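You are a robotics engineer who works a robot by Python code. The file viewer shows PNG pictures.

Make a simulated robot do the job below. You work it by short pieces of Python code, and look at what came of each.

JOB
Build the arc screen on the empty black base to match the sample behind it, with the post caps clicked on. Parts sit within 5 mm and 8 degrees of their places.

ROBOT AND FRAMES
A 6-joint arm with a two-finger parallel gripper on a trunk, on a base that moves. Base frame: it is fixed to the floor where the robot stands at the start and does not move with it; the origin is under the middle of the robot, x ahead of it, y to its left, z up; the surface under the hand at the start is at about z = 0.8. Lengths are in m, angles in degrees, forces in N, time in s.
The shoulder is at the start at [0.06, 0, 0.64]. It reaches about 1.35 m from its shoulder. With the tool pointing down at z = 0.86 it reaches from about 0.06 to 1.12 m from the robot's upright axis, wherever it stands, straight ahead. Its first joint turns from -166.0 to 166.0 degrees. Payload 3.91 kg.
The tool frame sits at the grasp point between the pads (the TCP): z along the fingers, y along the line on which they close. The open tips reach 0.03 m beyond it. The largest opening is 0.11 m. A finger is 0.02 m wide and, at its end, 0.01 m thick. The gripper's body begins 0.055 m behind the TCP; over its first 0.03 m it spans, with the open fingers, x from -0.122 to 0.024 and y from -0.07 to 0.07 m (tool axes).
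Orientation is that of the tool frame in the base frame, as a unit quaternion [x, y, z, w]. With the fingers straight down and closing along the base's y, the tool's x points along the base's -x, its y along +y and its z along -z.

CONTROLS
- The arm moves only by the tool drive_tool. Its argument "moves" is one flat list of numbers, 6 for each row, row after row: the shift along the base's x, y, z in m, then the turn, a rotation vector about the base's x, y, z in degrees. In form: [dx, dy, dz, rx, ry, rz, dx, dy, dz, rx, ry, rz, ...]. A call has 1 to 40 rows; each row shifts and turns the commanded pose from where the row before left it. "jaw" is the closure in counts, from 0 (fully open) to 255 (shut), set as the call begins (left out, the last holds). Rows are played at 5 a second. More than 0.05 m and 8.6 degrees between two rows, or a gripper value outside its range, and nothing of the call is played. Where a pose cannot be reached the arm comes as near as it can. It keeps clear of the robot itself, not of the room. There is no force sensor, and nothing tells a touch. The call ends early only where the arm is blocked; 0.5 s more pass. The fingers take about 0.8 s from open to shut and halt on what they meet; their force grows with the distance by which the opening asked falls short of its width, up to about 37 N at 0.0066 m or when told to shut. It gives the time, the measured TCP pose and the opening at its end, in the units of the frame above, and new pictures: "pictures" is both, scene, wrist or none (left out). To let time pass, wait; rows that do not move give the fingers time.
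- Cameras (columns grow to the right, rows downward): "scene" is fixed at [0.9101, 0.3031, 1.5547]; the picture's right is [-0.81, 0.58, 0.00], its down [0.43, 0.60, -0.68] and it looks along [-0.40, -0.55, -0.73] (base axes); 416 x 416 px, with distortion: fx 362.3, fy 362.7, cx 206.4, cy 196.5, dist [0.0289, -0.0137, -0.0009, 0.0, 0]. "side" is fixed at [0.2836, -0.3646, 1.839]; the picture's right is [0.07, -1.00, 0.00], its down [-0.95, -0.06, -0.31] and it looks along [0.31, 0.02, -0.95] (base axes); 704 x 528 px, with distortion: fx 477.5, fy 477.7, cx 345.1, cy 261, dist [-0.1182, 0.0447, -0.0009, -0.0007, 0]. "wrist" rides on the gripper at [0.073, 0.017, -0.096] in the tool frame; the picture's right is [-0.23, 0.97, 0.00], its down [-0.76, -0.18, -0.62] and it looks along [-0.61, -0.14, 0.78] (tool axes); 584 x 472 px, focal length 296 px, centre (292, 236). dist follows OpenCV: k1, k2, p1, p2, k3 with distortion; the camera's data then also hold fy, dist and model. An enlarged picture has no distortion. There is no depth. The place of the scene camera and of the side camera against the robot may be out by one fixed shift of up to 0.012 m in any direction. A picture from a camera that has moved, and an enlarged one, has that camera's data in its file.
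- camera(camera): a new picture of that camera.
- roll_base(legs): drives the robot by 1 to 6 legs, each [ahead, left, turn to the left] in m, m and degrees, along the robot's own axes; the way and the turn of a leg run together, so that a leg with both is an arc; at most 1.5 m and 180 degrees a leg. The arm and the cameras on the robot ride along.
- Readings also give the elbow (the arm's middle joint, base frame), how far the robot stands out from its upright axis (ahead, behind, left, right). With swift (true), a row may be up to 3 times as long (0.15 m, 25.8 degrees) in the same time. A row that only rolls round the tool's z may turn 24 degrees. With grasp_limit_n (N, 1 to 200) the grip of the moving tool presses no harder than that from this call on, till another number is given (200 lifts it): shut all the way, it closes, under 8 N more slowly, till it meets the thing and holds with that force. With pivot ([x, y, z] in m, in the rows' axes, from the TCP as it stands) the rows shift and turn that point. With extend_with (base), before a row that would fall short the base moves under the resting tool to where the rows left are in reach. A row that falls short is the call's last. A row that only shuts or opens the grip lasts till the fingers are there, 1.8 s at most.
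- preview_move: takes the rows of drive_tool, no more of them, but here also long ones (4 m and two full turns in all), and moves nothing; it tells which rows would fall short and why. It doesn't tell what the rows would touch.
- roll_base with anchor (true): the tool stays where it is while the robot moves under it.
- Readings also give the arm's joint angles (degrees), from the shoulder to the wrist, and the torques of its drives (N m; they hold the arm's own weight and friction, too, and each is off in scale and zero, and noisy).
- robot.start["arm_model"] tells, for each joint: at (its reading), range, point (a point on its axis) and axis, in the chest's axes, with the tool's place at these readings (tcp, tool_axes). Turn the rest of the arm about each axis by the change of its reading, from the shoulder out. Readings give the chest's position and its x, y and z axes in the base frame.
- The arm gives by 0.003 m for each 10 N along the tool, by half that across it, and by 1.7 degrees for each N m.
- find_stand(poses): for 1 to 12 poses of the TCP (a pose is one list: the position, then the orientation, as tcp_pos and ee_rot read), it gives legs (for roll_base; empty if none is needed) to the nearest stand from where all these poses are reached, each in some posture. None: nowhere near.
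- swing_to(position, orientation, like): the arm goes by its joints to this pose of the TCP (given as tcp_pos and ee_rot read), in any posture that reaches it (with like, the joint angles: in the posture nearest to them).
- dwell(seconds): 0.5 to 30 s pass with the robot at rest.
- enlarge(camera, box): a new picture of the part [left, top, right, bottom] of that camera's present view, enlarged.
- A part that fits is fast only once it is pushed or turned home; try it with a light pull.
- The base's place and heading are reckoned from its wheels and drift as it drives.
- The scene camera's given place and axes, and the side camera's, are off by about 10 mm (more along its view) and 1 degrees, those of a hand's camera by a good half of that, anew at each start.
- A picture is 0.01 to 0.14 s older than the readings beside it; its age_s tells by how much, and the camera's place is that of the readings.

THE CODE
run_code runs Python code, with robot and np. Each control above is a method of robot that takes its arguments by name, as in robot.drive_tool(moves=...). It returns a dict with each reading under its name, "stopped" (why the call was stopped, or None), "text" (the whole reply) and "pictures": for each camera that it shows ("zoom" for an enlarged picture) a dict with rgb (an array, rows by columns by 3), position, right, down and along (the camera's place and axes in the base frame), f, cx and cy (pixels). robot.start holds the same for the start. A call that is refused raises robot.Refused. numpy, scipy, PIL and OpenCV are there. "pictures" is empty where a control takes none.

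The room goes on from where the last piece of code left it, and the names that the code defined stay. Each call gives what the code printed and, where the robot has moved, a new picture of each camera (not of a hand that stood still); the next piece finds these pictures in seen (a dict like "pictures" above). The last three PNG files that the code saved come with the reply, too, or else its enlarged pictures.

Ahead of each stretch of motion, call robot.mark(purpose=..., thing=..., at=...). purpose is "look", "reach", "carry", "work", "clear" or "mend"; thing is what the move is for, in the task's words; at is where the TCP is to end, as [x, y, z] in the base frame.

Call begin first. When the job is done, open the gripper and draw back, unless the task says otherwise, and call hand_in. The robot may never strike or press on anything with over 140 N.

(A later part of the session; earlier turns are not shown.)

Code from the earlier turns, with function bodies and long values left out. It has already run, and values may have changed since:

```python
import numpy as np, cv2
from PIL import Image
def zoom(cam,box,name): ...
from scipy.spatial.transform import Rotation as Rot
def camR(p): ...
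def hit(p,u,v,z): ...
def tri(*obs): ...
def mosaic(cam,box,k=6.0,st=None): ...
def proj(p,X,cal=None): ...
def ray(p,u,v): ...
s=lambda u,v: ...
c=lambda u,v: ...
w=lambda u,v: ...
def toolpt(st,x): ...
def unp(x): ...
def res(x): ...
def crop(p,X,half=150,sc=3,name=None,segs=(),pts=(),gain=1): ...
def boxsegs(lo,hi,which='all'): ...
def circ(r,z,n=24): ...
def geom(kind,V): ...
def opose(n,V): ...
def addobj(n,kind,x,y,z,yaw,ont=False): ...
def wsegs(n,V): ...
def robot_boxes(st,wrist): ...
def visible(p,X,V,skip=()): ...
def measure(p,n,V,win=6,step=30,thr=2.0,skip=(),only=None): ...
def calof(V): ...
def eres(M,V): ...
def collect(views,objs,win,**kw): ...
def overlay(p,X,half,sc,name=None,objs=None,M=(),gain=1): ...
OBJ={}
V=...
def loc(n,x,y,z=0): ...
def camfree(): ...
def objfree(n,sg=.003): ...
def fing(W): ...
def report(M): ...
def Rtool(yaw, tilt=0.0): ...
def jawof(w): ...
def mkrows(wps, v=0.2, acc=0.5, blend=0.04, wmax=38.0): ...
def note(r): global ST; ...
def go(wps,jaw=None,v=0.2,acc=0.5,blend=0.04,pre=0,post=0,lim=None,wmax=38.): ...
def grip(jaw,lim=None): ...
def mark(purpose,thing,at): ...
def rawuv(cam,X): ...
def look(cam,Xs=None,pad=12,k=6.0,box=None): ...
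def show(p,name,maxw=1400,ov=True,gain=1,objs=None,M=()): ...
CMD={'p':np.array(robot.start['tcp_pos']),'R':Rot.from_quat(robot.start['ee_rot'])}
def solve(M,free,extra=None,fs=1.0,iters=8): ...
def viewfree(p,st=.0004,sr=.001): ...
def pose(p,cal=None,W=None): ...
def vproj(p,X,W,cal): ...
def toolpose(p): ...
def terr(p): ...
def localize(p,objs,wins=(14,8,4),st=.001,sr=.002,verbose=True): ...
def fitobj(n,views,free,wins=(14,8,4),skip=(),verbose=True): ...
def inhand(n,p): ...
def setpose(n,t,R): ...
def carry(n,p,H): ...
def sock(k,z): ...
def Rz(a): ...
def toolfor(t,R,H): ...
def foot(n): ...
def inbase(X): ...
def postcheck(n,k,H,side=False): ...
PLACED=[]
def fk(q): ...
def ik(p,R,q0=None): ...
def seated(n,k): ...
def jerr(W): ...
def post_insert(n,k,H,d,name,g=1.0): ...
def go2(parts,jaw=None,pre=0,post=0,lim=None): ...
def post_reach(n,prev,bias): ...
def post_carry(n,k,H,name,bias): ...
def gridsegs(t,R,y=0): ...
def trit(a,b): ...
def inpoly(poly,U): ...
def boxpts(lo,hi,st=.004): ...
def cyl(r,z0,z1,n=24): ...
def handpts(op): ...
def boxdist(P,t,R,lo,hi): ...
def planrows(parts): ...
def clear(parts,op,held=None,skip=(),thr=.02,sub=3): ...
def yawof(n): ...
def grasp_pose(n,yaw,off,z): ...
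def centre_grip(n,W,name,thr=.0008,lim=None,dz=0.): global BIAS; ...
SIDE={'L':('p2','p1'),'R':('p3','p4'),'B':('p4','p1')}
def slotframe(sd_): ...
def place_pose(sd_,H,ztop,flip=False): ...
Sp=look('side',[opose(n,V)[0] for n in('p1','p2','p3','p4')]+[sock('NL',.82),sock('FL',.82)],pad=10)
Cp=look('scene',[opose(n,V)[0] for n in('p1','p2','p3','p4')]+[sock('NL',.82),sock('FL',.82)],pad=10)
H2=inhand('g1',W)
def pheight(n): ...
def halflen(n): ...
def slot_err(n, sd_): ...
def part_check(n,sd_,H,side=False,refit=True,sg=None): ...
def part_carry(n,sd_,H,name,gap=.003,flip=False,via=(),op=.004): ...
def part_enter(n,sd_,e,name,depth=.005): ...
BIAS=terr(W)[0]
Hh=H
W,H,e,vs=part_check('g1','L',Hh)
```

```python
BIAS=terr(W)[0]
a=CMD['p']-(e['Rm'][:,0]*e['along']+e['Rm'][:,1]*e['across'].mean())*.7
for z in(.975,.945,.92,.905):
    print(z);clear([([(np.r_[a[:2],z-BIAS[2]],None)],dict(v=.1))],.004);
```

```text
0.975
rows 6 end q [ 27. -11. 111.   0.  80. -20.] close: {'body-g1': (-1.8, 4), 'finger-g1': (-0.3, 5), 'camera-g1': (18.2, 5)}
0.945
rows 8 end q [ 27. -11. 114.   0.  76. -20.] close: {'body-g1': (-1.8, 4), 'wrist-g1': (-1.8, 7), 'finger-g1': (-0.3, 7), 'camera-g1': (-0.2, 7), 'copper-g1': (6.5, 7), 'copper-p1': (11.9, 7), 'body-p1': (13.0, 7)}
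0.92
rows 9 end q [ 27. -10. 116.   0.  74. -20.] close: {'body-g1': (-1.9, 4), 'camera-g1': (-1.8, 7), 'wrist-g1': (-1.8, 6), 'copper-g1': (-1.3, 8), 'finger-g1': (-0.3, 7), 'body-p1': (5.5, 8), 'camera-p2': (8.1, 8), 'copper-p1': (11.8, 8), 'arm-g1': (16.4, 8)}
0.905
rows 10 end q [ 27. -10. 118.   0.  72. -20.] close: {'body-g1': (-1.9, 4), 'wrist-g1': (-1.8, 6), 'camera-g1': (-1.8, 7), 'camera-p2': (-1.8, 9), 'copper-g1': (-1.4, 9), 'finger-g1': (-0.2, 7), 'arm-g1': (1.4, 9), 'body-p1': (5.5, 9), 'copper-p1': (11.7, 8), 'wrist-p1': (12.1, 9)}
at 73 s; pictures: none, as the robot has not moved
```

```python
mark('carry','short grey panel down the left slots',np.r_[(a+BIAS)[:2],.92])
for z,v_ in((.955,.09),(.938,.04),(.92,.04)):
    r=go([(np.r_[a[:2],z-BIAS[2]],None)],v=v_,acc=.2)
    ee=np.array(r['tcp_pos'])-CMD['p']-BIAS
    if ee[2]>.0035 or np.linalg.norm(ee[:2])>.004: print('touch?');break
W=look('wrist',box=[130,0,450,300],k=4);carry('g1',W,H);localize(W,['base','prack','p1','p4'],wins=(16,9,4));carry('g1',W,H);print(terr(W),slot_err('g1','L'))
Cq=look('scene',[sock(k,z) for k in('NL','FL') for z in(.82,1.05)],pad=12);show(Cq,'t1.png',1100,gain=1.3);
```

```text
t 75.4 tcp [0.4909, -0.2169, 0.9556] err mm [-0.5  0.4  3.6] deg [ 0.14 -0.25  0.12] open 0.0029 stop None tq [-0.03, -13.14, -1.2, -19.11, 0.15, -0.35, -0.24]
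t 76.5 tcp [0.4883, -0.2167, 0.938] err mm [-3.1  0.6  3. ] deg [ 0.14 -0.25  0.12] open 0.0029 stop None tq [0.64, -12.87, -1.66, -18.79, 0.07, -0.37, -0.25]
t 77.7 tcp [0.4883, -0.218, 0.9199] err mm [-3.1 -0.7  2.9] deg [ 0.14 -0.25  0.12] open 0.0029 stop None tq [0.61, -12.69, -0.73, -18.38, 0.0, -0.32, -0.14]
w25 n 29 med 0.23 d [ 0.06 -0.02 -0.1   0.46  0.29  1.05] sd [0.07 0.1  0.05 0.62 0.16 0.65]
(array([-0.0018, -0.0006,  0.002 ]), array([ 0.0723, -0.2112,  0.0555])) {'along': np.float64(0.0006283677965526965), 'across': array([-0.0005, -0.0005]), 'up': array([-0.1514, -0.1512]), 'L': 0.1276453934300394, 'Rm': array([[ 0.9934,  0.1151,  0.    ],
       [-0.1151,  0.9934, -0.    ],
       [-0.    ,  0.    ,  1.    ]])}
at 78 s; pictures: scene, wrist, side, t1.png
```

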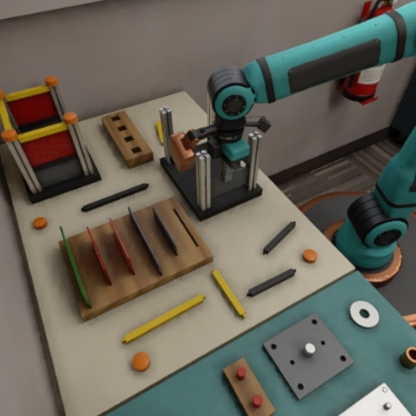

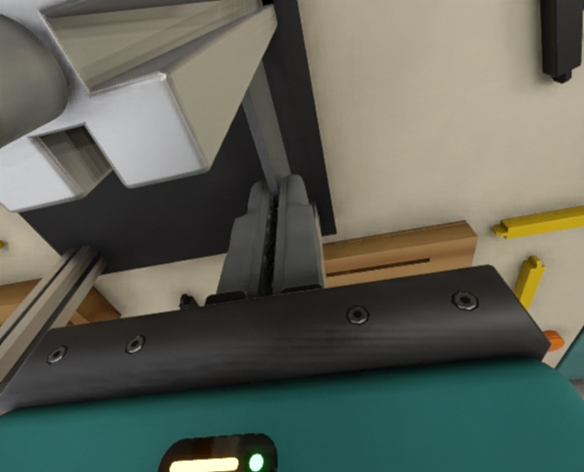

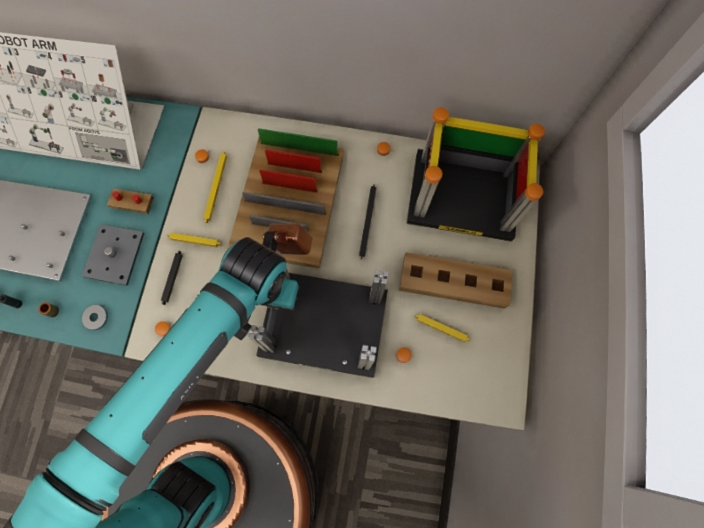

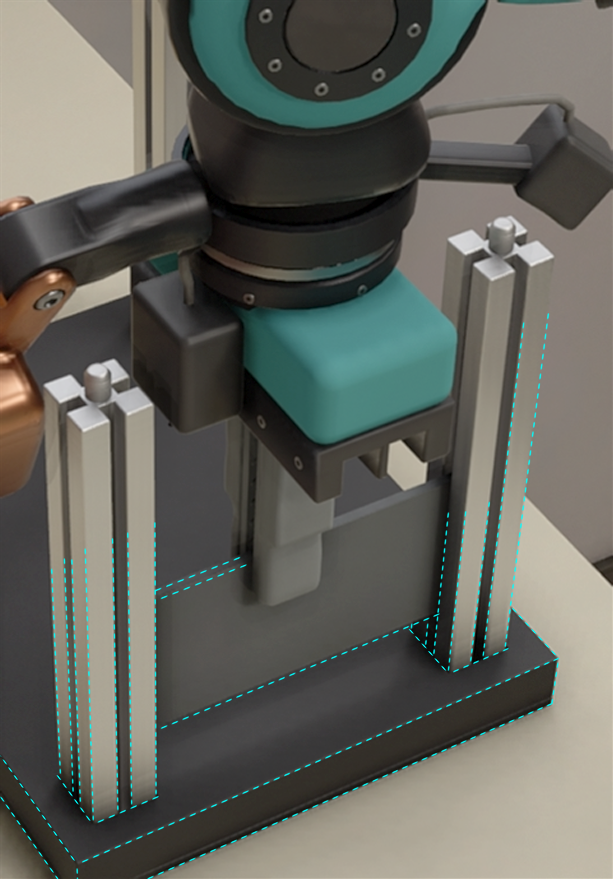

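```python
def set_in(n,sd_,z):
    c_,a=slotframe(sd_);setpose(n,np.r_[c_[:2],z],Rz(a));PLACED.append(n)
def reach_parts(n,yaw,off,z,ztr=1.062,via=()):
    g,R=grasp_pose(n,yaw,off,z);g=g-BIAS;zt_=max(ztr-BIAS[2],CMD['p'][2]+.02)
    return [([(np.r_[CMD['p'][:2],zt_],None,.02)]+list(via)+[(np.r_[g[:2],zt_],R,.04),(g,R)],dict(v=.2,acc=.35))],g
BIAS=np.array([-.0025,-.0003,.002])
set_in('g1','L',.884)
parts,g=reach_parts('g2',yawof('g2'),.005,.8642+.015)
clear(parts,.034)
mark('clear','short grey panel',CMD['p']+[0,0,.14]);grip(jawof(.034))
mark('reach','second short grey panel',g+BIAS);go2(parts,post=2)
def at_grasp(n,refs,box=[100,0,460,300],name='t1.png',w=900):
    W=look('wrist',box=box,k=4);localize(W,[o for o in refs if o!=n],wins=(16,8),verbose=False);M=localize(W,refs+[n],wins=(8,4));print('tool err',terr(W),'in hand',inhand(n,W)[0]);show(W,name,w,M=M);return W
W=at_grasp('g2',['prack','gL','r1','y1','yL','base'])
```

```text
rows 23 end q [  17.    7.  102.   -0.   71. -101.] close: {'body-p1': (5.3, 0), 'camera-p2': (9.3, 0), 'copper-p1': (12.0, 0), 'finger-g2': (15.0, 22), 'finger-g1': (16.2, 0), 'finger-gL': (19.6, 22)}
t 78.2 tcp [0.4879, -0.2184, 0.9195] err mm [-3.5 -1.1  2.5] deg [ 0.14 -0.25  0.12] open 0.0343 stop None tq [0.28, -12.58, -1.05, -18.68, 0.19, -0.14, -0.19]
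t 83.7 tcp [0.6809, -0.1969, 0.8793] err mm [-1.8 -0.9  2.1] deg [ 0.08 -0.09  0.15] open 0.0343 stop None tq [1.1, -26.94, -0.56, -16.99, 0.27, -0.02, -0.26]
w26 n 43 med 0.15 d [-0.02 -0.05  0.04 -0.84  0.57  0.91] sd [0.09 0.05 0.04 0.05 0.07 0.08]
tool err (array([-0.0017, -0.    ,  0.0023]), array([-0.059 , -0.0291,  0.1196])) in hand [0.0054 0.0008 0.0153]
at 84 s; pictures: scene, wrist, side, t1.png
```

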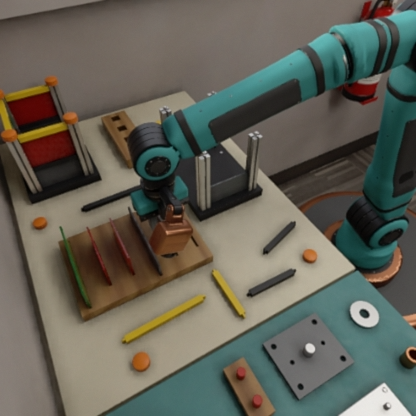

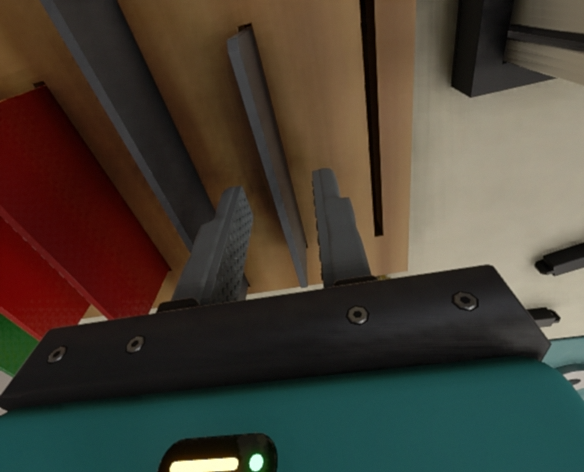

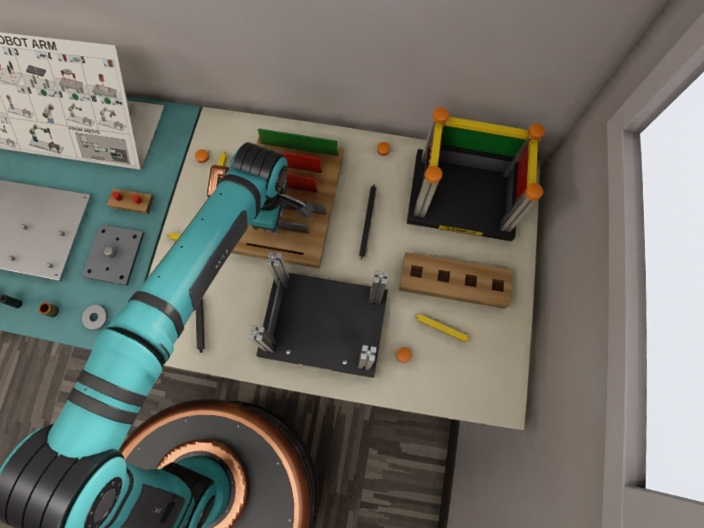

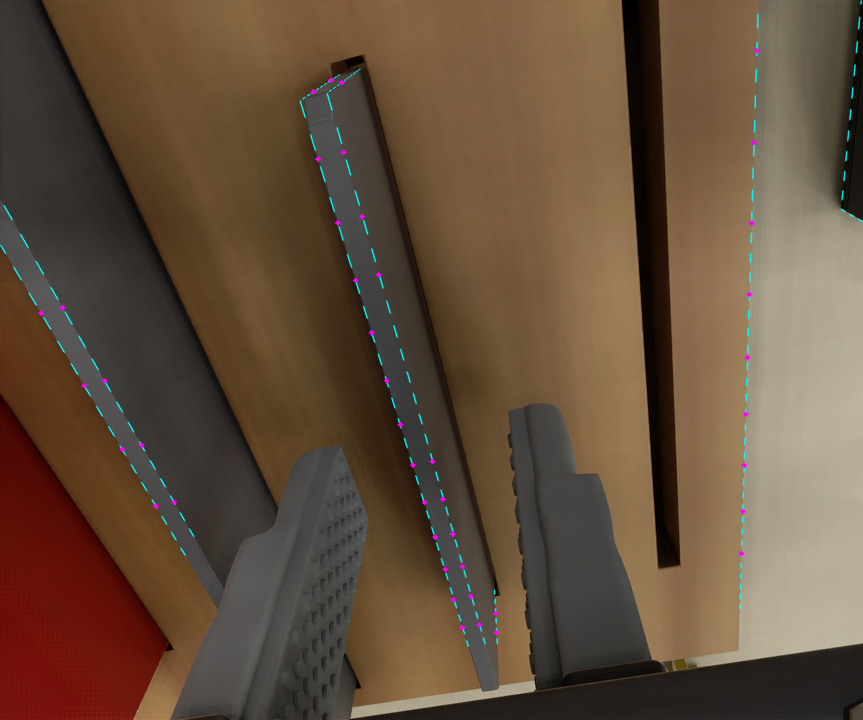

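```python
def grip_measure(n,W,name,refs,thr=.0012,lim=None):
    global BIAS
    H=centre_grip(n,W,name,thr,lim)
    W=look('wrist',box=[130,0,440,260],k=4);localize(W,refs,wins=(16,8,4),verbose=False)
    fr=dict(x=.002,y=.002,z=.0005,rx=.005,ry=.003,rz=.005 if OBJ[n][:3]=='pan' else .02)
    fitobj(n,[W],fr,wins=(10,5));H2=inhand(n,W);BIAS=terr(W)[0];print('H',H[0],H2[0],(Rtool(0)*H2[1]).as_rotvec(degrees=True),'bias',BIAS)
    return H,H2
def carry_parts(n,sd_,H,gap=.0025,flip=False,via=(),lift=.022):
    tp,tR=place_pose(sd_,H,.9935+pheight(n)+gap,flip);zc=tp[2]+lift
    return [([(np.r_[CMD['p'][:2],zc],None,.02)]+list(via)+[(np.r_[tp[:2],zc],tR,.012),(tp+[0,0,.008],tR)],dict(v=.2,acc=.4)),([(tp,tR)],dict(v=.015,acc=.06))],tp
def do_carry(n,sd_,H,name,op=.004,ok=(),**kw):
    parts,tp=carry_parts(n,sd_,H,**kw);out=clear(parts,op,held=(n,H))
    bad={k:v for k,v in out.items() if v[0]<.004 and not(k[0]=='held' and (k[1] in SIDE[sd_] and v[0]>.001 or (k[1] in('prack','table') and v[1]<2))) and not(k==('finger','table')) and k not in ok}
    if bad: raise RuntimeError(str(bad))
    mark('carry',name,tp+BIAS);go2(parts,post=3)
H0,H=grip_measure('g2',W,'second short grey panel',['prack','gL','r1','base'])
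do_carry('g2','R',H,'second short grey panel to the right posts')
W,H,e,vs=part_check('g2','R',H)
```

```text
t 84.3 tcp [0.6809, -0.197, 0.8798] err mm [-1.8 -1.   2.6] deg [ 0.16 -0.01  0.15] open 0.0029 stop None tq [-0.56, -26.84, -1.28, -18.48, 0.23, -0.03, -0.19]
g2 [ 0.6803 -0.2019  0.8642] [-0.01 -0.   83.33] w27:13/0.23
  sd {'x': 0.14, 'y': 0.08, 'z': 0.49, 'rx': 0.28, 'ry': 0.16, 'rz': 0.13}
H [0.0054 0.     0.0153] [0.0053 0.0001 0.0158] [-0.1238 -0.008   0.0369] bias [-0.0016 -0.0006  0.0028]
rows 24 end q [ 46.  -1.  92.   0.  90. -39.] close: {'held-prack': (-11.7, 0), 'held-p4': (2.0, 23), 'held-p3': (2.0, 23), 'held-table': (6.5, 0)}
t 89.8 tcp [0.4634, -0.4162, 1.0718] err mm [-3.1 -1.1  2.8] deg [-0.03 -0.34 -0.2 ] open 0.0029 stop None tq [-0.16, -20.4, -0.92, -19.37, 0.22, -0.09, -0.21]
w28 n 77 med 0.25 d [ 0.03 -0.1  -0.   -0.25 -0.65  1.28] sd [0.05 0.06 0.03 0.11 0.15 0.46]
g2 [ 0.4593 -0.4137  1.0557] [ 0.15 -0.27 -6.48] w28:25/0.14 scene:28/0.68
  sd {'x': 0.08, 'y': 0.08, 'z': 0.15, 'rx': 0.06, 'ry': 0.13, 'rz': 0.09}
along -0.13 across [1.39 1.25] up [1.86 2.47] tool err (array([-0.0021,  0.0005,  0.002 ]), array([ 0.0044, -0.3112, -0.084 ]))
at 90 s; pictures: scene, wrist, side, t1.png
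```

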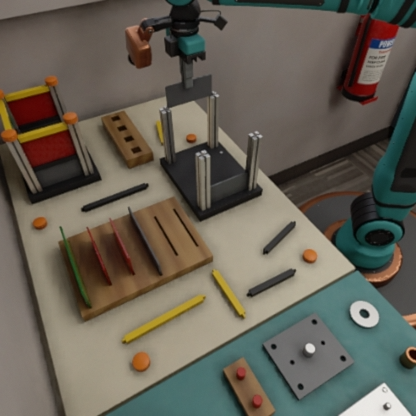

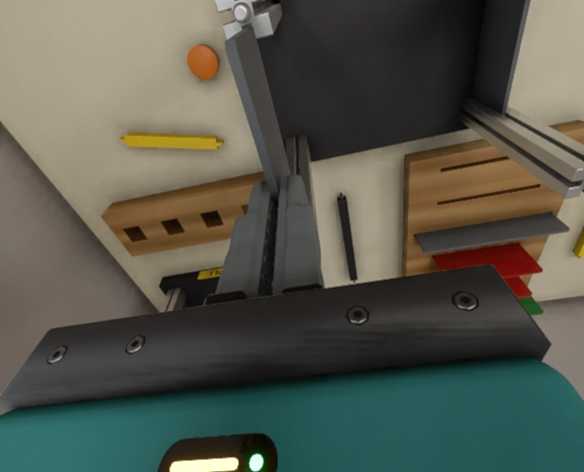

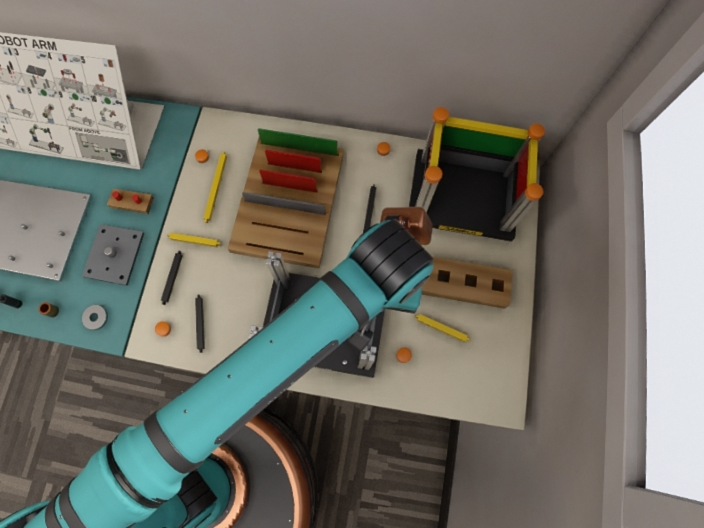

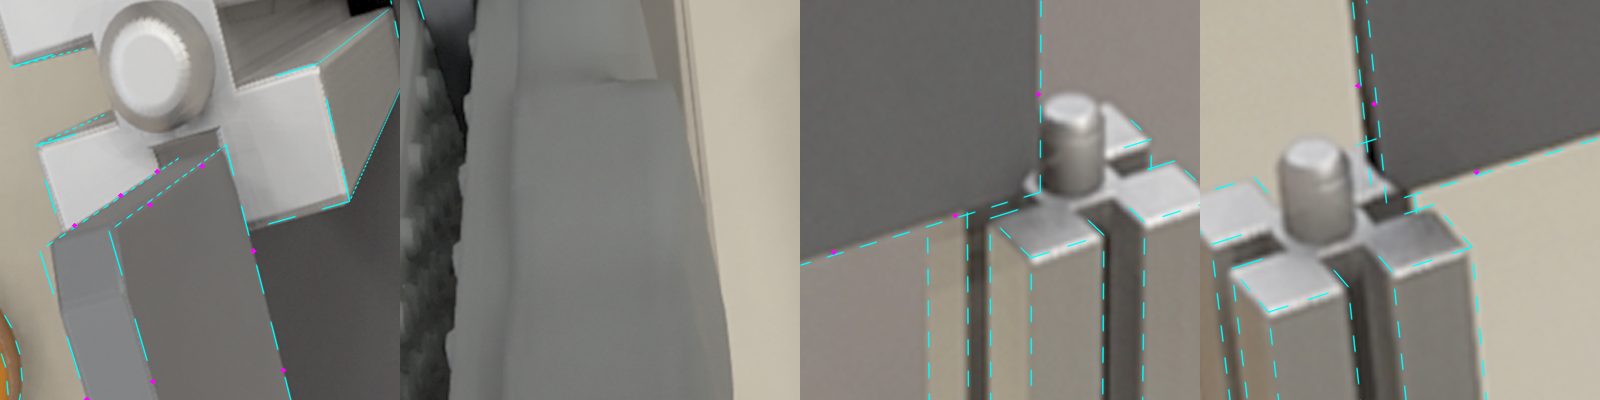

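```python
def part_enter(n,sd_,e,name,depth=.005,g=.8):
    Rm=e['Rm'];dxy=-(Rm[:,0]*e['along']+Rm[:,1]*e['across'].mean())*g;dyaw=-(e['across'][1]-e['across'][0])/e['L']
    if abs(dyaw*e['L'])<.0003: dyaw=0
    R=Rz(dyaw*.8)*CMD['R'];a=CMD['p']+dxy;b=a-[0,0,e['up'].mean()+depth]
    mark('carry',name,b+BIAS)
    return go([(a,R,.0004),(b,R)],v=.012,acc=.05,post=1)
BIAS=terr(W)[0];Hh=H
part_enter('g2','R',e,'second short grey panel into the right slots')
W,H,e,vs=part_check('g2','R',Hh);print(Hh[0],H[0])
```

```text
t 91.1 tcp [0.4648, -0.4158, 1.0647] err mm [-1.7  0.3  2.8] deg [ 0.09 -0.35 -0.2 ] open 0.0029 stop None tq [-0.09, -21.07, -0.48, -18.41, 0.24, -0.36, -0.16]
w29 n 75 med 0.22 d [-0.04 -0.03 -0.04 -0.17  0.23 -0.47] sd [0.05 0.07 0.03 0.1  0.14 0.48]
g2 [ 0.4596 -0.4156  1.0484] [ 0.18 -0.17 -6.48] w29:25/0.11 scene:22/0.63
  sd {'x': 0.07, 'y': 0.09, 'z': 0.16, 'rx': 0.06, 'ry': 0.12, 'rz': 0.09}
along 0.22 across [-0.44 -0.57] up [-5.29 -4.91] tool err (array([-0.0018, -0.0003,  0.002 ]), array([ 0.035 , -0.2384, -0.0898]))
[0.0052 0.0002 0.0154] [0.0053 0.0002 0.0154]
at 91 s; pictures: scene, wrist, side, t1.png
```

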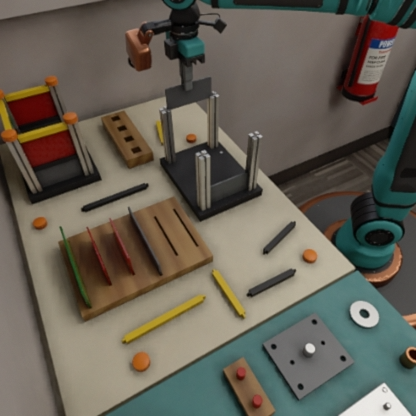

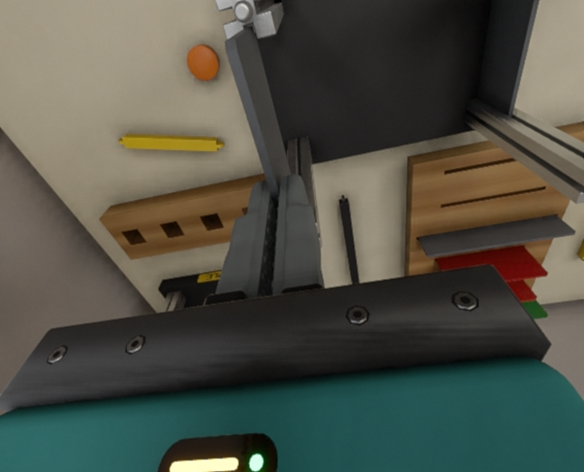

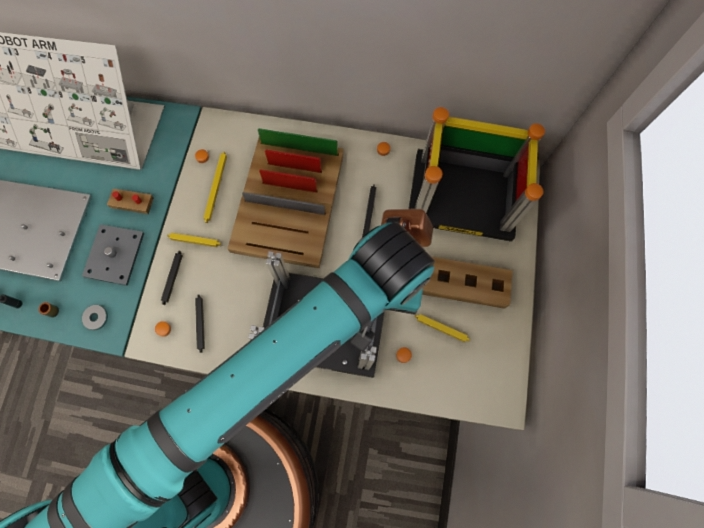

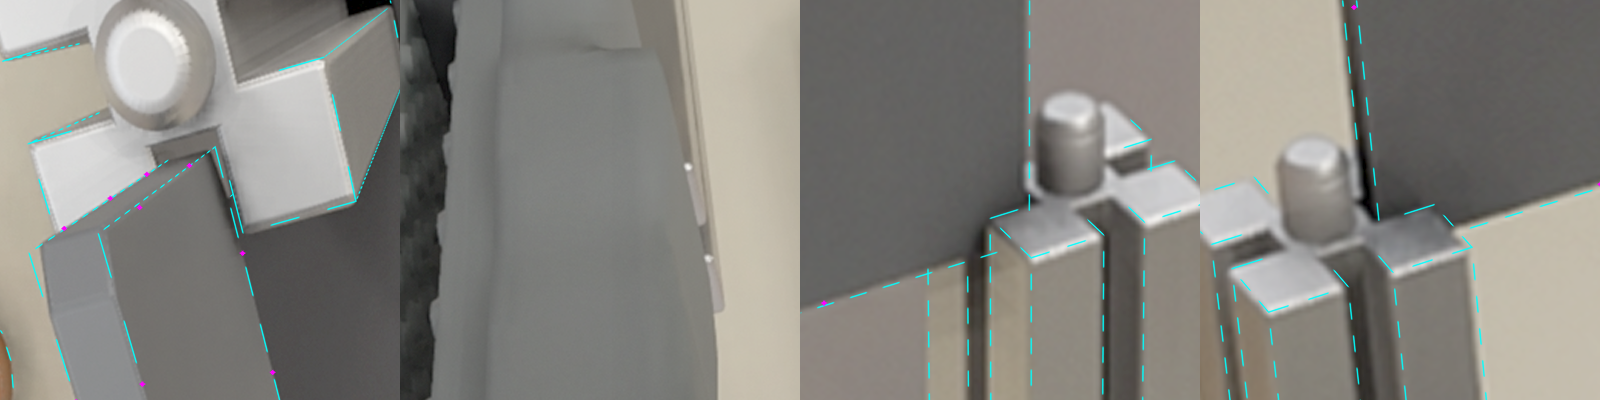

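```python
def slide_down(n,H,e,ztcp,name,op=.004,g=.6,v=.09):
    a=CMD['p']-(e['Rm'][:,0]*e['along']+e['Rm'][:,1]*e['across'].mean())*g
    b=np.r_[a[:2],ztcp-BIAS[2]];parts=[([(np.r_[a[:2],CMD['p'][2]-.01],None,.004),(b,None)],dict(v=v,acc=.15))]
    out=clear(parts,op,skip=[n]);bad={k:v for k,v in out.items() if v[0]<.0045 and k[0]!='finger'}
    if bad: raise RuntimeError(str(bad))
    mark('carry',name,b+BIAS);r=go2(parts);ee=np.array(r['tcp_pos'])-CMD['p']-BIAS;print('dev',(ee*1e3).round(1));return ee
def release_reach(prev,n,yaw,off,z,name,op=.034,ok=(),**kw):
    parts,g=reach_parts(n,yaw,off,z,**kw);out=clear(parts,op);bad={k:v for k,v in out.items() if v[0]<.0045 and k!=('finger','table') and k not in ok}
    if bad: raise RuntimeError(str(bad))
    mark('clear',prev,np.r_[CMD['p'][:2],1.06]);grip(jawof(op))
    mark('reach',name,g+BIAS);go2(parts,post=2)
BIAS=terr(W)[0]
ee=slide_down('g2',H,e,.918,'second short grey panel down the right slots')
assert ee[2]<.0035
set_in('g2','R',.884)
release_reach('second short grey panel','gL',yawof('gL'),.034,.8642+.014,'long grey panel')
W=at_grasp('gL',['prack','r1','r2','y1','yL','base'])
```

```text
rows 12 end q [ 46.  -0. 107.   0.  74. -39.] close: {'camera-p3': (6.5, 11), 'body-p4': (6.8, 11), 'copper-p4': (10.4, 9)}
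t 93.9 tcp [0.4635, -0.4168, 0.918] err mm [-2.9 -1.   2. ] deg [ 0.09 -0.35 -0.08] open 0.0029 stop None tq [0.18, -21.21, -0.83, -18.89, 0.14, -0.39, -0.19]
dev [-1.1 -0.7  0. ]
rows 23 end q [ 14.  11.  97.  -0.  72. -98.] close: {'body-p4': (6.8, 0), 'camera-p3': (8.7, 0), 'copper-p4': (10.4, 1), 'finger-gL': (14.9, 22), 'finger-g2': (15.7, 0), 'finger-r1': (17.0, 21)}
t 94.4 tcp [0.4649, -0.417, 0.9177] err mm [-1.5 -1.2  1.7] deg [ 0.2  -0.36 -0.2 ] open 0.034 stop None tq [-0.15, -21.63, -1.15, -17.81, 0.13, -0.27, -0.16]
t 99.8 tcp [0.7362, -0.1712, 0.8785] err mm [-0.8  2.1  2.3] deg [0.34 0.3  0.01] open 0.034 stop None tq [-0.04, -30.68, -0.4, -17.82, 0.31, -0.12, -0.16]
w30 n 36 med 0.49 d [ 0.03  0.01 -0.   -0.59  1.85  2.02] sd [0.09 0.09 0.04 0.07 0.16 0.1 ]
tool err (array([-0.0017,  0.0015,  0.0016]), array([ 0.1017,  0.2681, -0.1063])) in hand [ 0.0358 -0.0003  0.0135]
at 100 s; pictures: scene, wrist, side, t1.png
```

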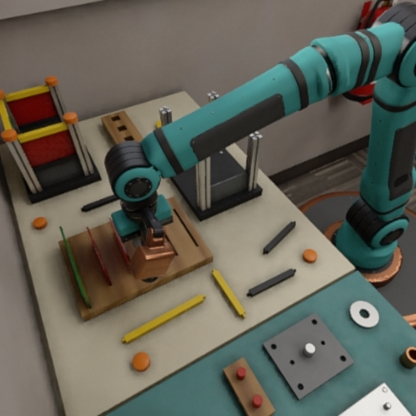

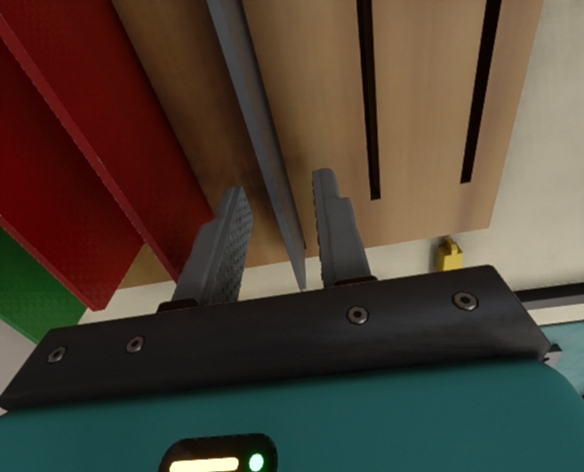

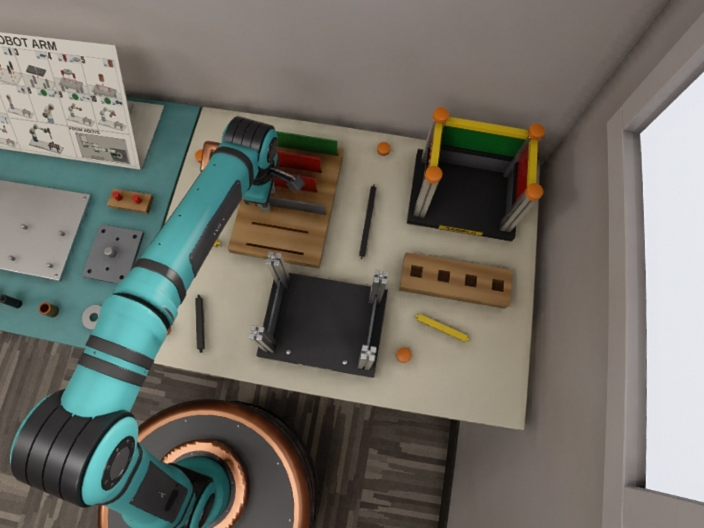

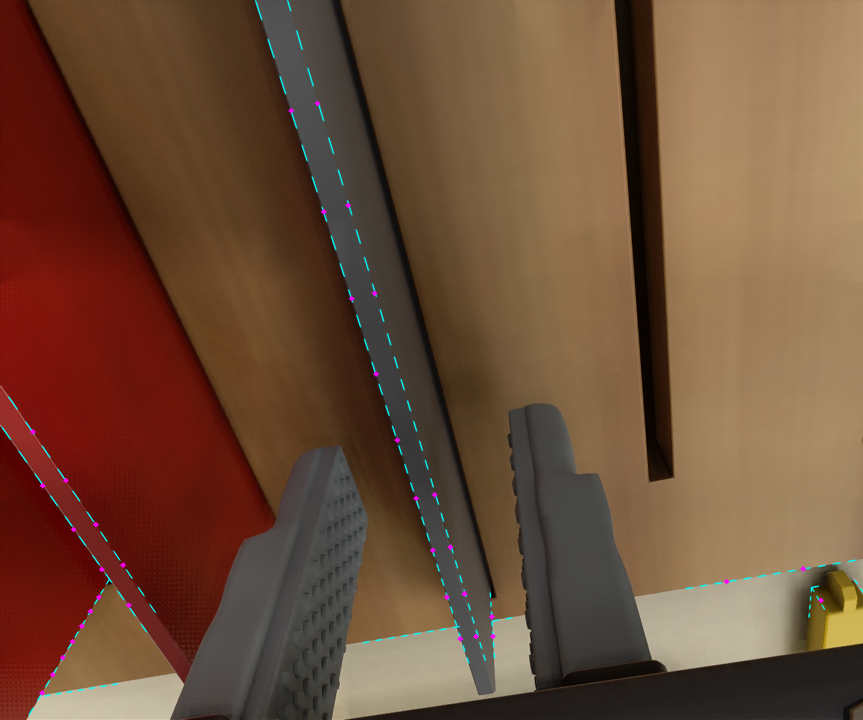

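```python
H0,H=grip_measure('gL',W,'long grey panel',['prack','r1','r2','y1'])
BIAS=(BIAS+np.array([-.002,.0002,.002]))/2
do_carry('gL','B',H,'long grey panel to the back posts')
W,H,e,vs=part_check('gL','B',H,side=True,sg=dict(x=.001,y=.001,z=.001,rx=.008,ry=.01,rz=.004));print(H[0]);show(vs[1],'t2.png',900,gain=1.3);
```

```text
t 100.6 tcp [0.7364, -0.1713, 0.8781] err mm [-0.6  2.   1.9] deg [0.42 0.22 0.01] open 0.003 stop None tq [-0.27, -31.2, 0.01, -17.53, 0.22, -0.04, -0.16]
gL [ 0.7319 -0.2075  0.8643] [-0.39  0.01 83.3 ] w31:7/0.33
  sd {'x': 0.26, 'y': 1.99, 'z': 0.49, 'rx': 0.29, 'ry': 0.17, 'rz': 0.16}
H [0.0358 0.     0.0135] [0.034  0.0006 0.0114] [-0.6736  0.0765  0.2002] bias [-0.0003 -0.0005 -0.0005]
rows 18 end q [  31.   -3.   94.   -0.   90. -114.] close: {'held-prack': (-11.9, 0), 'held-p1': (2.0, 14), 'held-p4': (2.0, 17), 'held-table': (7.6, 0)}
t 104.9 tcp [0.5438, -0.2902, 1.0707] err mm [-2.3 -0.4  4. ] deg [ 0.38  0.12 -0.31] open 0.003 stop None tq [-0.15, -19.56, -0.82, -19.44, 0.19, -0.07, -0.2]
w32 n 134 med 0.47 d [-0.11 -0.14 -0.17 -0.58  0.43  0.39] sd [0.07 0.04 0.03 0.19 0.26 0.2 ]
gL [ 0.5396 -0.3252  1.0567] [ 0.66  0.1  83.18] w32:13/0.24 scene:17/0.40 side:7/0.64
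  sd {'x': 0.08, 'y': 0.46, 'z': 0.23, 'rx': 0.07, 'ry': 0.2, 'rz': 0.07}
along -1.78 across [1.73 0.57] up [3.41 3.08] tool err (array([-0.0019, -0.    ,  0.0035]), array([ 0.3081,  0.013 , -0.2596]))
[0.0358 0.0001 0.0132]
at 105 s; pictures: scene, wrist, side, t1.png, t2.png
```

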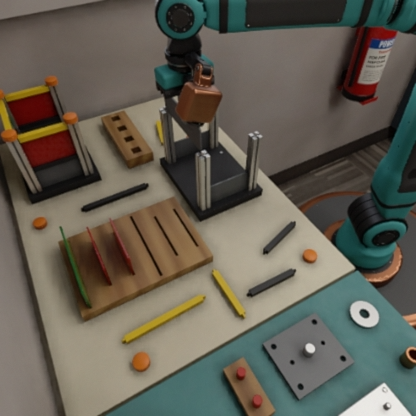

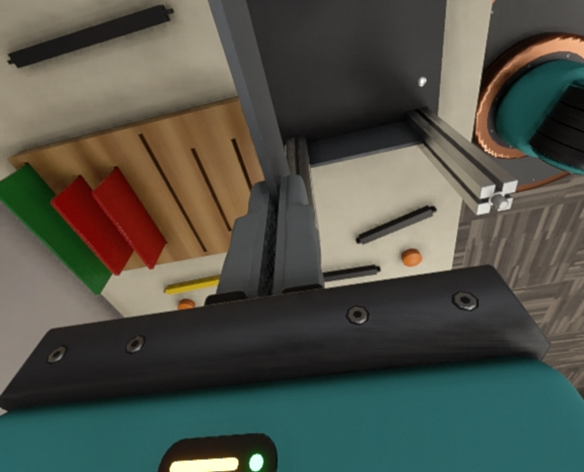

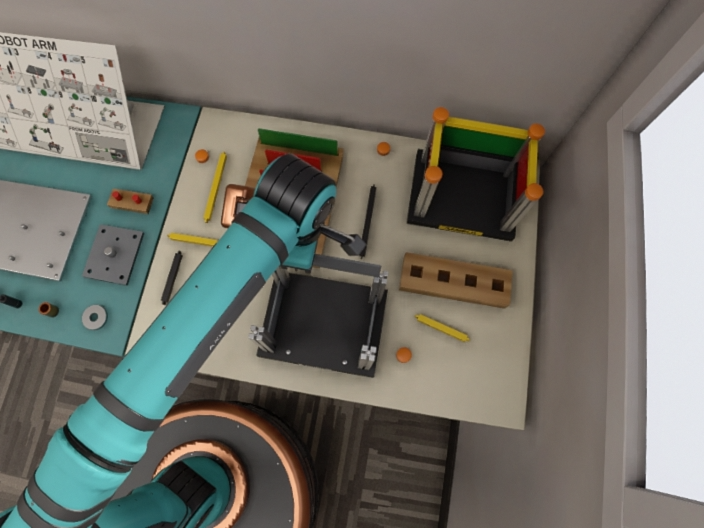

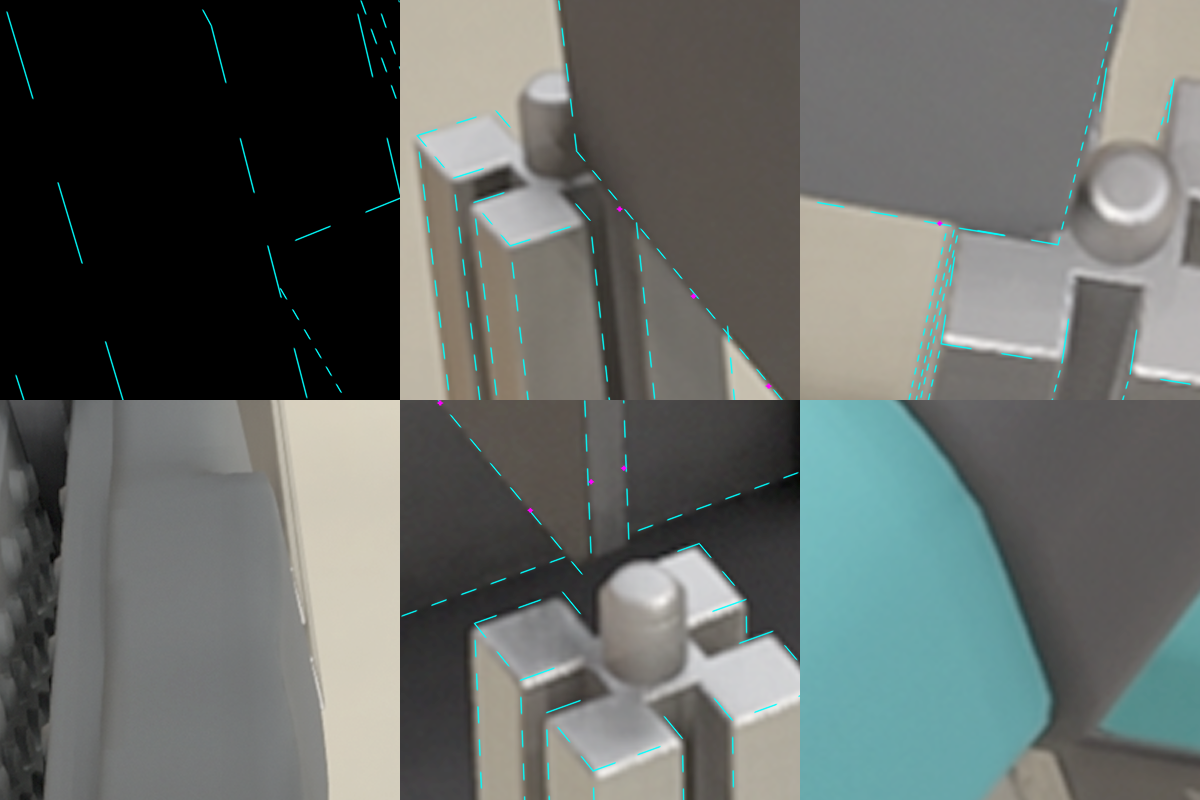

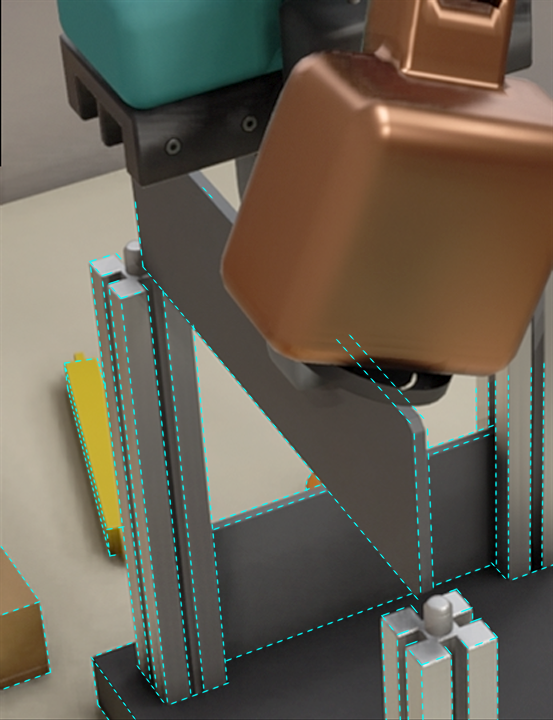

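```python
def desired(n,sd_,H,ztop):
    c_,a=slotframe(sd_);Ro=Rz(a)
    if abs(((Rot.from_matrix(opose(n,V)[1]))*Ro.inv()).as_rotvec()[2])>1.5: Ro=Rz(a+np.pi)
    return toolfor(np.r_[c_[:2],ztop],Ro,H)
MB=np.array([-.002,0,.0025])
def cmd_for(n,sd_,H,W,gap,g=.6):
    t,R=toolpose(W);td,Rd=desired(n,sd_,H,.9935+pheight(n)+gap);err=t-CMD['p'];B=MB+g*(err-MB);B[2]=err[2]
    dR=Rd*R.inv();print('shift',((td-B-CMD['p'])*1e3).round(2),'turn',dR.as_rotvec(degrees=True).round(2))
    return td-B,dR*CMD['R']
BIAS=terr(W)[0];Hh=H
a,R=cmd_for('gL','B',H,W,.0017)
mark('carry','long grey panel to the back slots',a+BIAS);go([(a,R)],v=.012,acc=.05,post=3)
W,H,e,vs=part_check('gL','B',Hh,side=True);print(H[0])
```

```text
shift [ 0.29  1.63 -1.47] turn [ 0.02 -0.67  0.36]
t 106.2 tcp [0.5452, -0.2892, 1.0685] err mm [-1.2 -1.1  3.3] deg [ 0.07  0.07 -0.34] open 0.003 stop None tq [-0.34, -19.74, -0.85, -18.82, 0.14, 0.03, -0.27]
w33 n 118 med 0.44 d [-0.04 -0.05 -0.03 -1.25  1.44  0.67] sd [0.07 0.05 0.03 0.2  0.27 0.22]
gL [ 0.5404 -0.3245  1.0544] [-0.05  0.41 83.6 ] w33:14/0.35 scene:16/0.31 side:8/0.96
  sd {'x': 0.06, 'y': 0.25, 'z': 0.22, 'rx': 0.07, 'ry': 0.16, 'rz': 0.07}
along -1.33 across [-0.38 -0.18] up [1.57 0.22] tool err (array([-0.0018, -0.0003,  0.0025]), array([-0.0166, -0.0097, -0.2375]))
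[0.0364 0.0001 0.0133]
at 106 s; pictures: scene, wrist, side, t1.png
```

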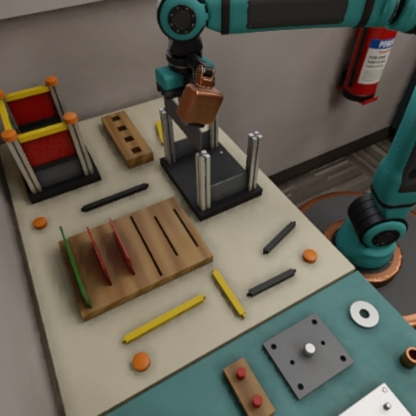

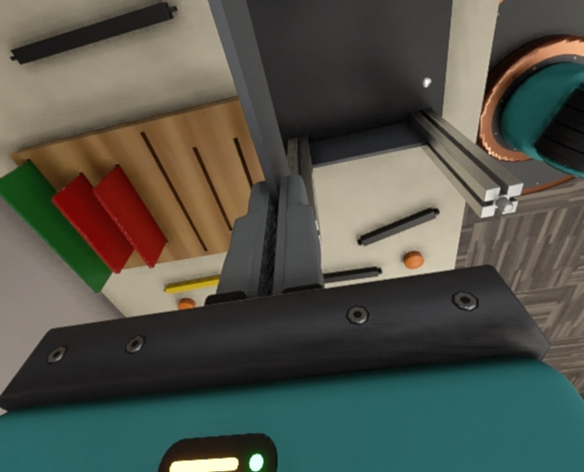

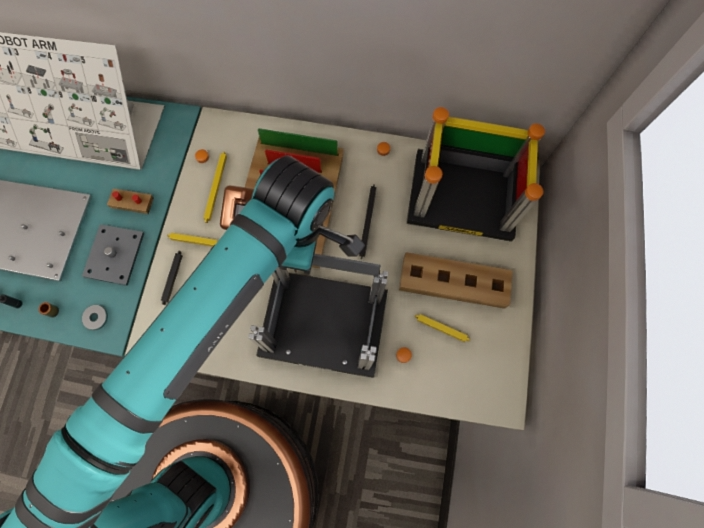

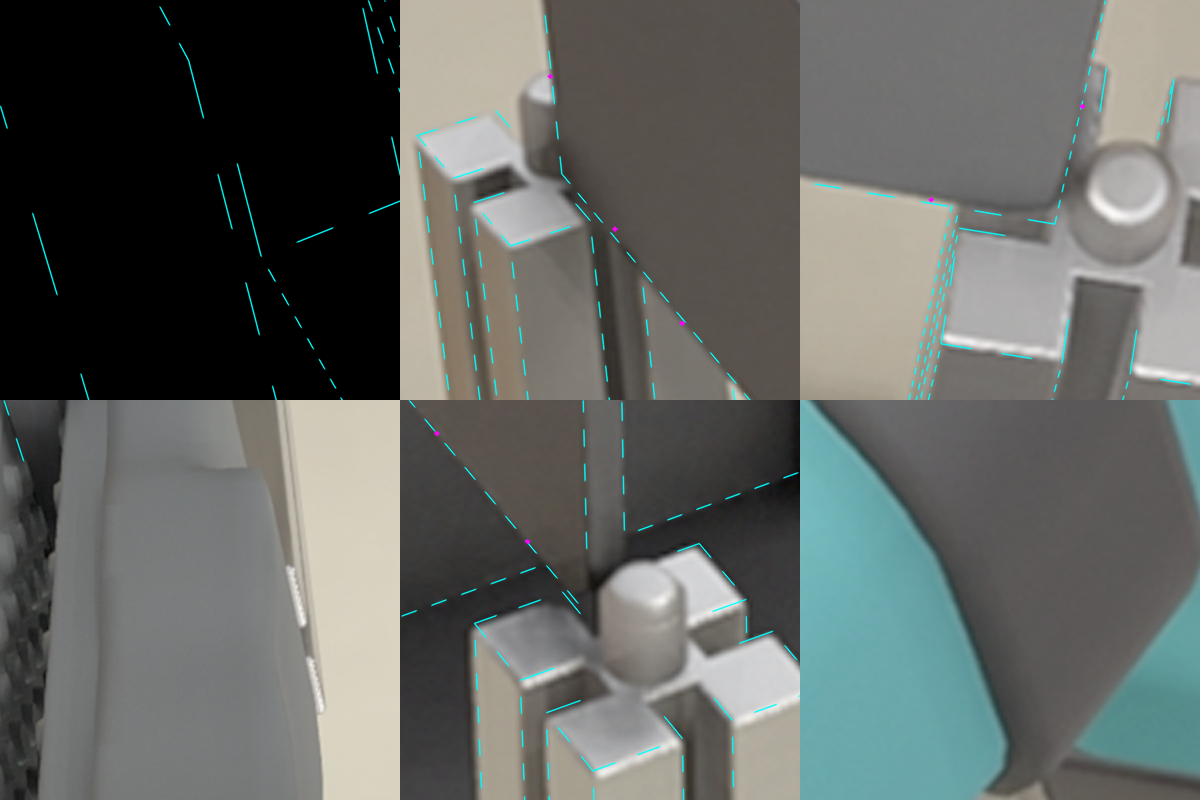

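```python
BIAS=terr(W)[0];Hh=H
e['across']=np.array([-.00055,-.0003]);e['along']=-.0011
part_enter('gL','B',e,'long grey panel into the back slots',g=.9)
W,H,e,vs=part_check('gL','B',Hh,side=True);print(Hh[0],H[0])
```

```text
t 107.5 tcp [0.5437, -0.287, 1.0611] err mm [-2.5  0.1  1.8] deg [ 0.07  0.07 -0.34] open 0.003 stop None tq [0.16, -20.28, -0.47, -18.81, 0.24, -0.21, -0.22]
w34 n 121 med 0.45 d [-0.15 -0.11 -0.14  0.01  0.4   0.84] sd [0.07 0.05 0.03 0.19 0.26 0.2 ]
gL [ 0.5406 -0.3229  1.0479] [ 0.    0.37 83.61] w34:13/0.27 scene:14/0.18 side:7/0.72
  sd {'x': 0.07, 'y': 0.25, 'z': 0.23, 'rx': 0.07, 'ry': 0.18, 'rz': 0.07}
along 0.37 across [-0.39 -0.14] up [-4.96 -6.15] tool err (array([-0.0013,  0.0003,  0.002 ]), array([-0.0092,  0.0341, -0.2231]))
[0.0364 0.0001 0.0133] [0.0364 0.0001 0.0133]
at 108 s; pictures: scene, wrist, side, t1.png
```

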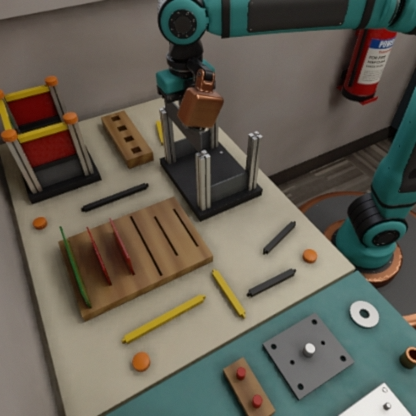

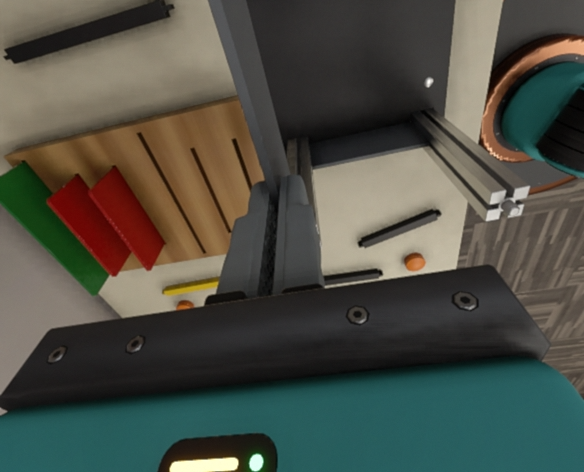

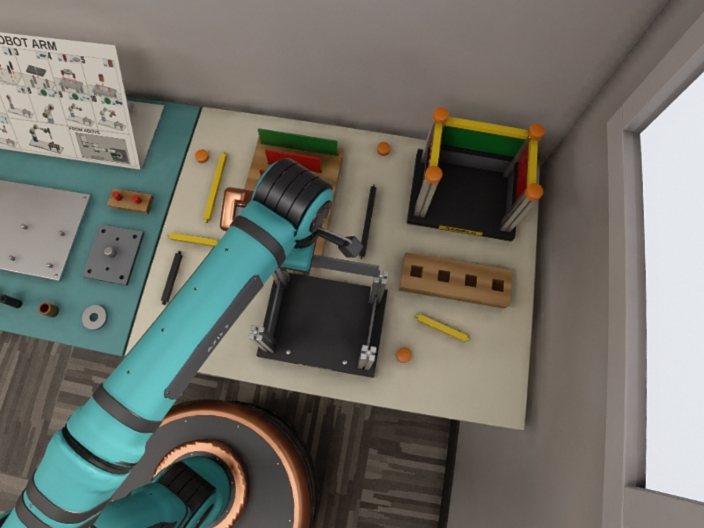

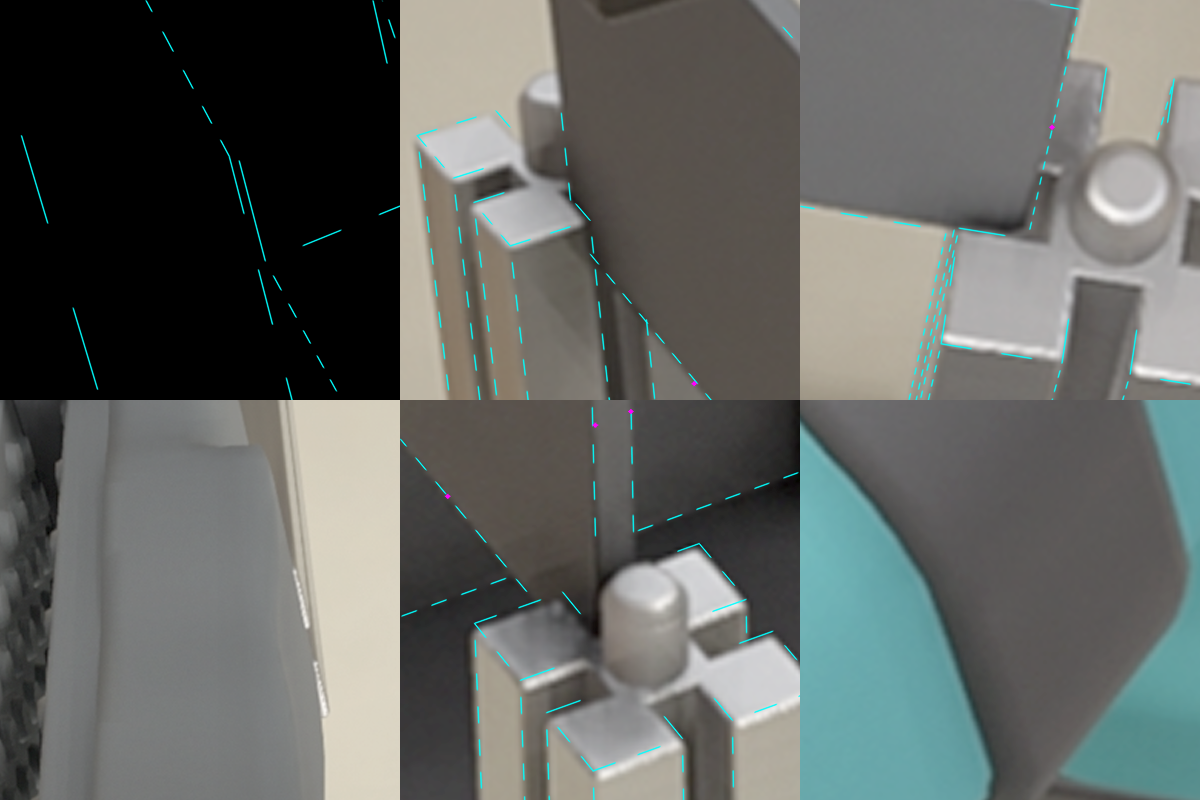

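```python
BIAS=terr(W)[0]
ee=slide_down('gL',H,e,.906,'long grey panel down the back slots')
assert ee[2]<.0035
set_in('gL','B',.884)
BIAS=np.array([-.0018,.0002,.0015])
parts,g=reach_parts('kL',yawof('kL'),.033,.8003+.03+.003);clear(parts,.036);
```

```text
rows 12 end q [  31.   -2.  110.    0.   72. -114.] close: {'body-p1': (5.2, 8), 'copper-p1': (11.9, 11), 'wrist-p1': (12.4, 11)}
t 110.3 tcp [0.5436, -0.2867, 0.9058] err mm [-2.4  0.6  1.8] deg [ 0.15 -0.01 -0.34] open 0.003 stop None tq [0.28, -19.94, -0.76, -18.42, 0.19, 0.24, -0.16]
dev [-1.1  0.3 -0.2]
rows 24 end q [ 30.  22.  87.  -0.  71. -24.] close: {'finger-table': (3.0, 23), 'body-p1': (5.4, 1), 'finger-kL': (11.2, 22), 'copper-p1': (11.7, 0), 'wrist-p1': (13.7, 0), 'wrist-scap1': (14.5, 22), 'finger-gL': (15.8, 0), 'wrist-sp1': (17.3, 23)}
at 110 s; pictures: scene, wrist, side
```

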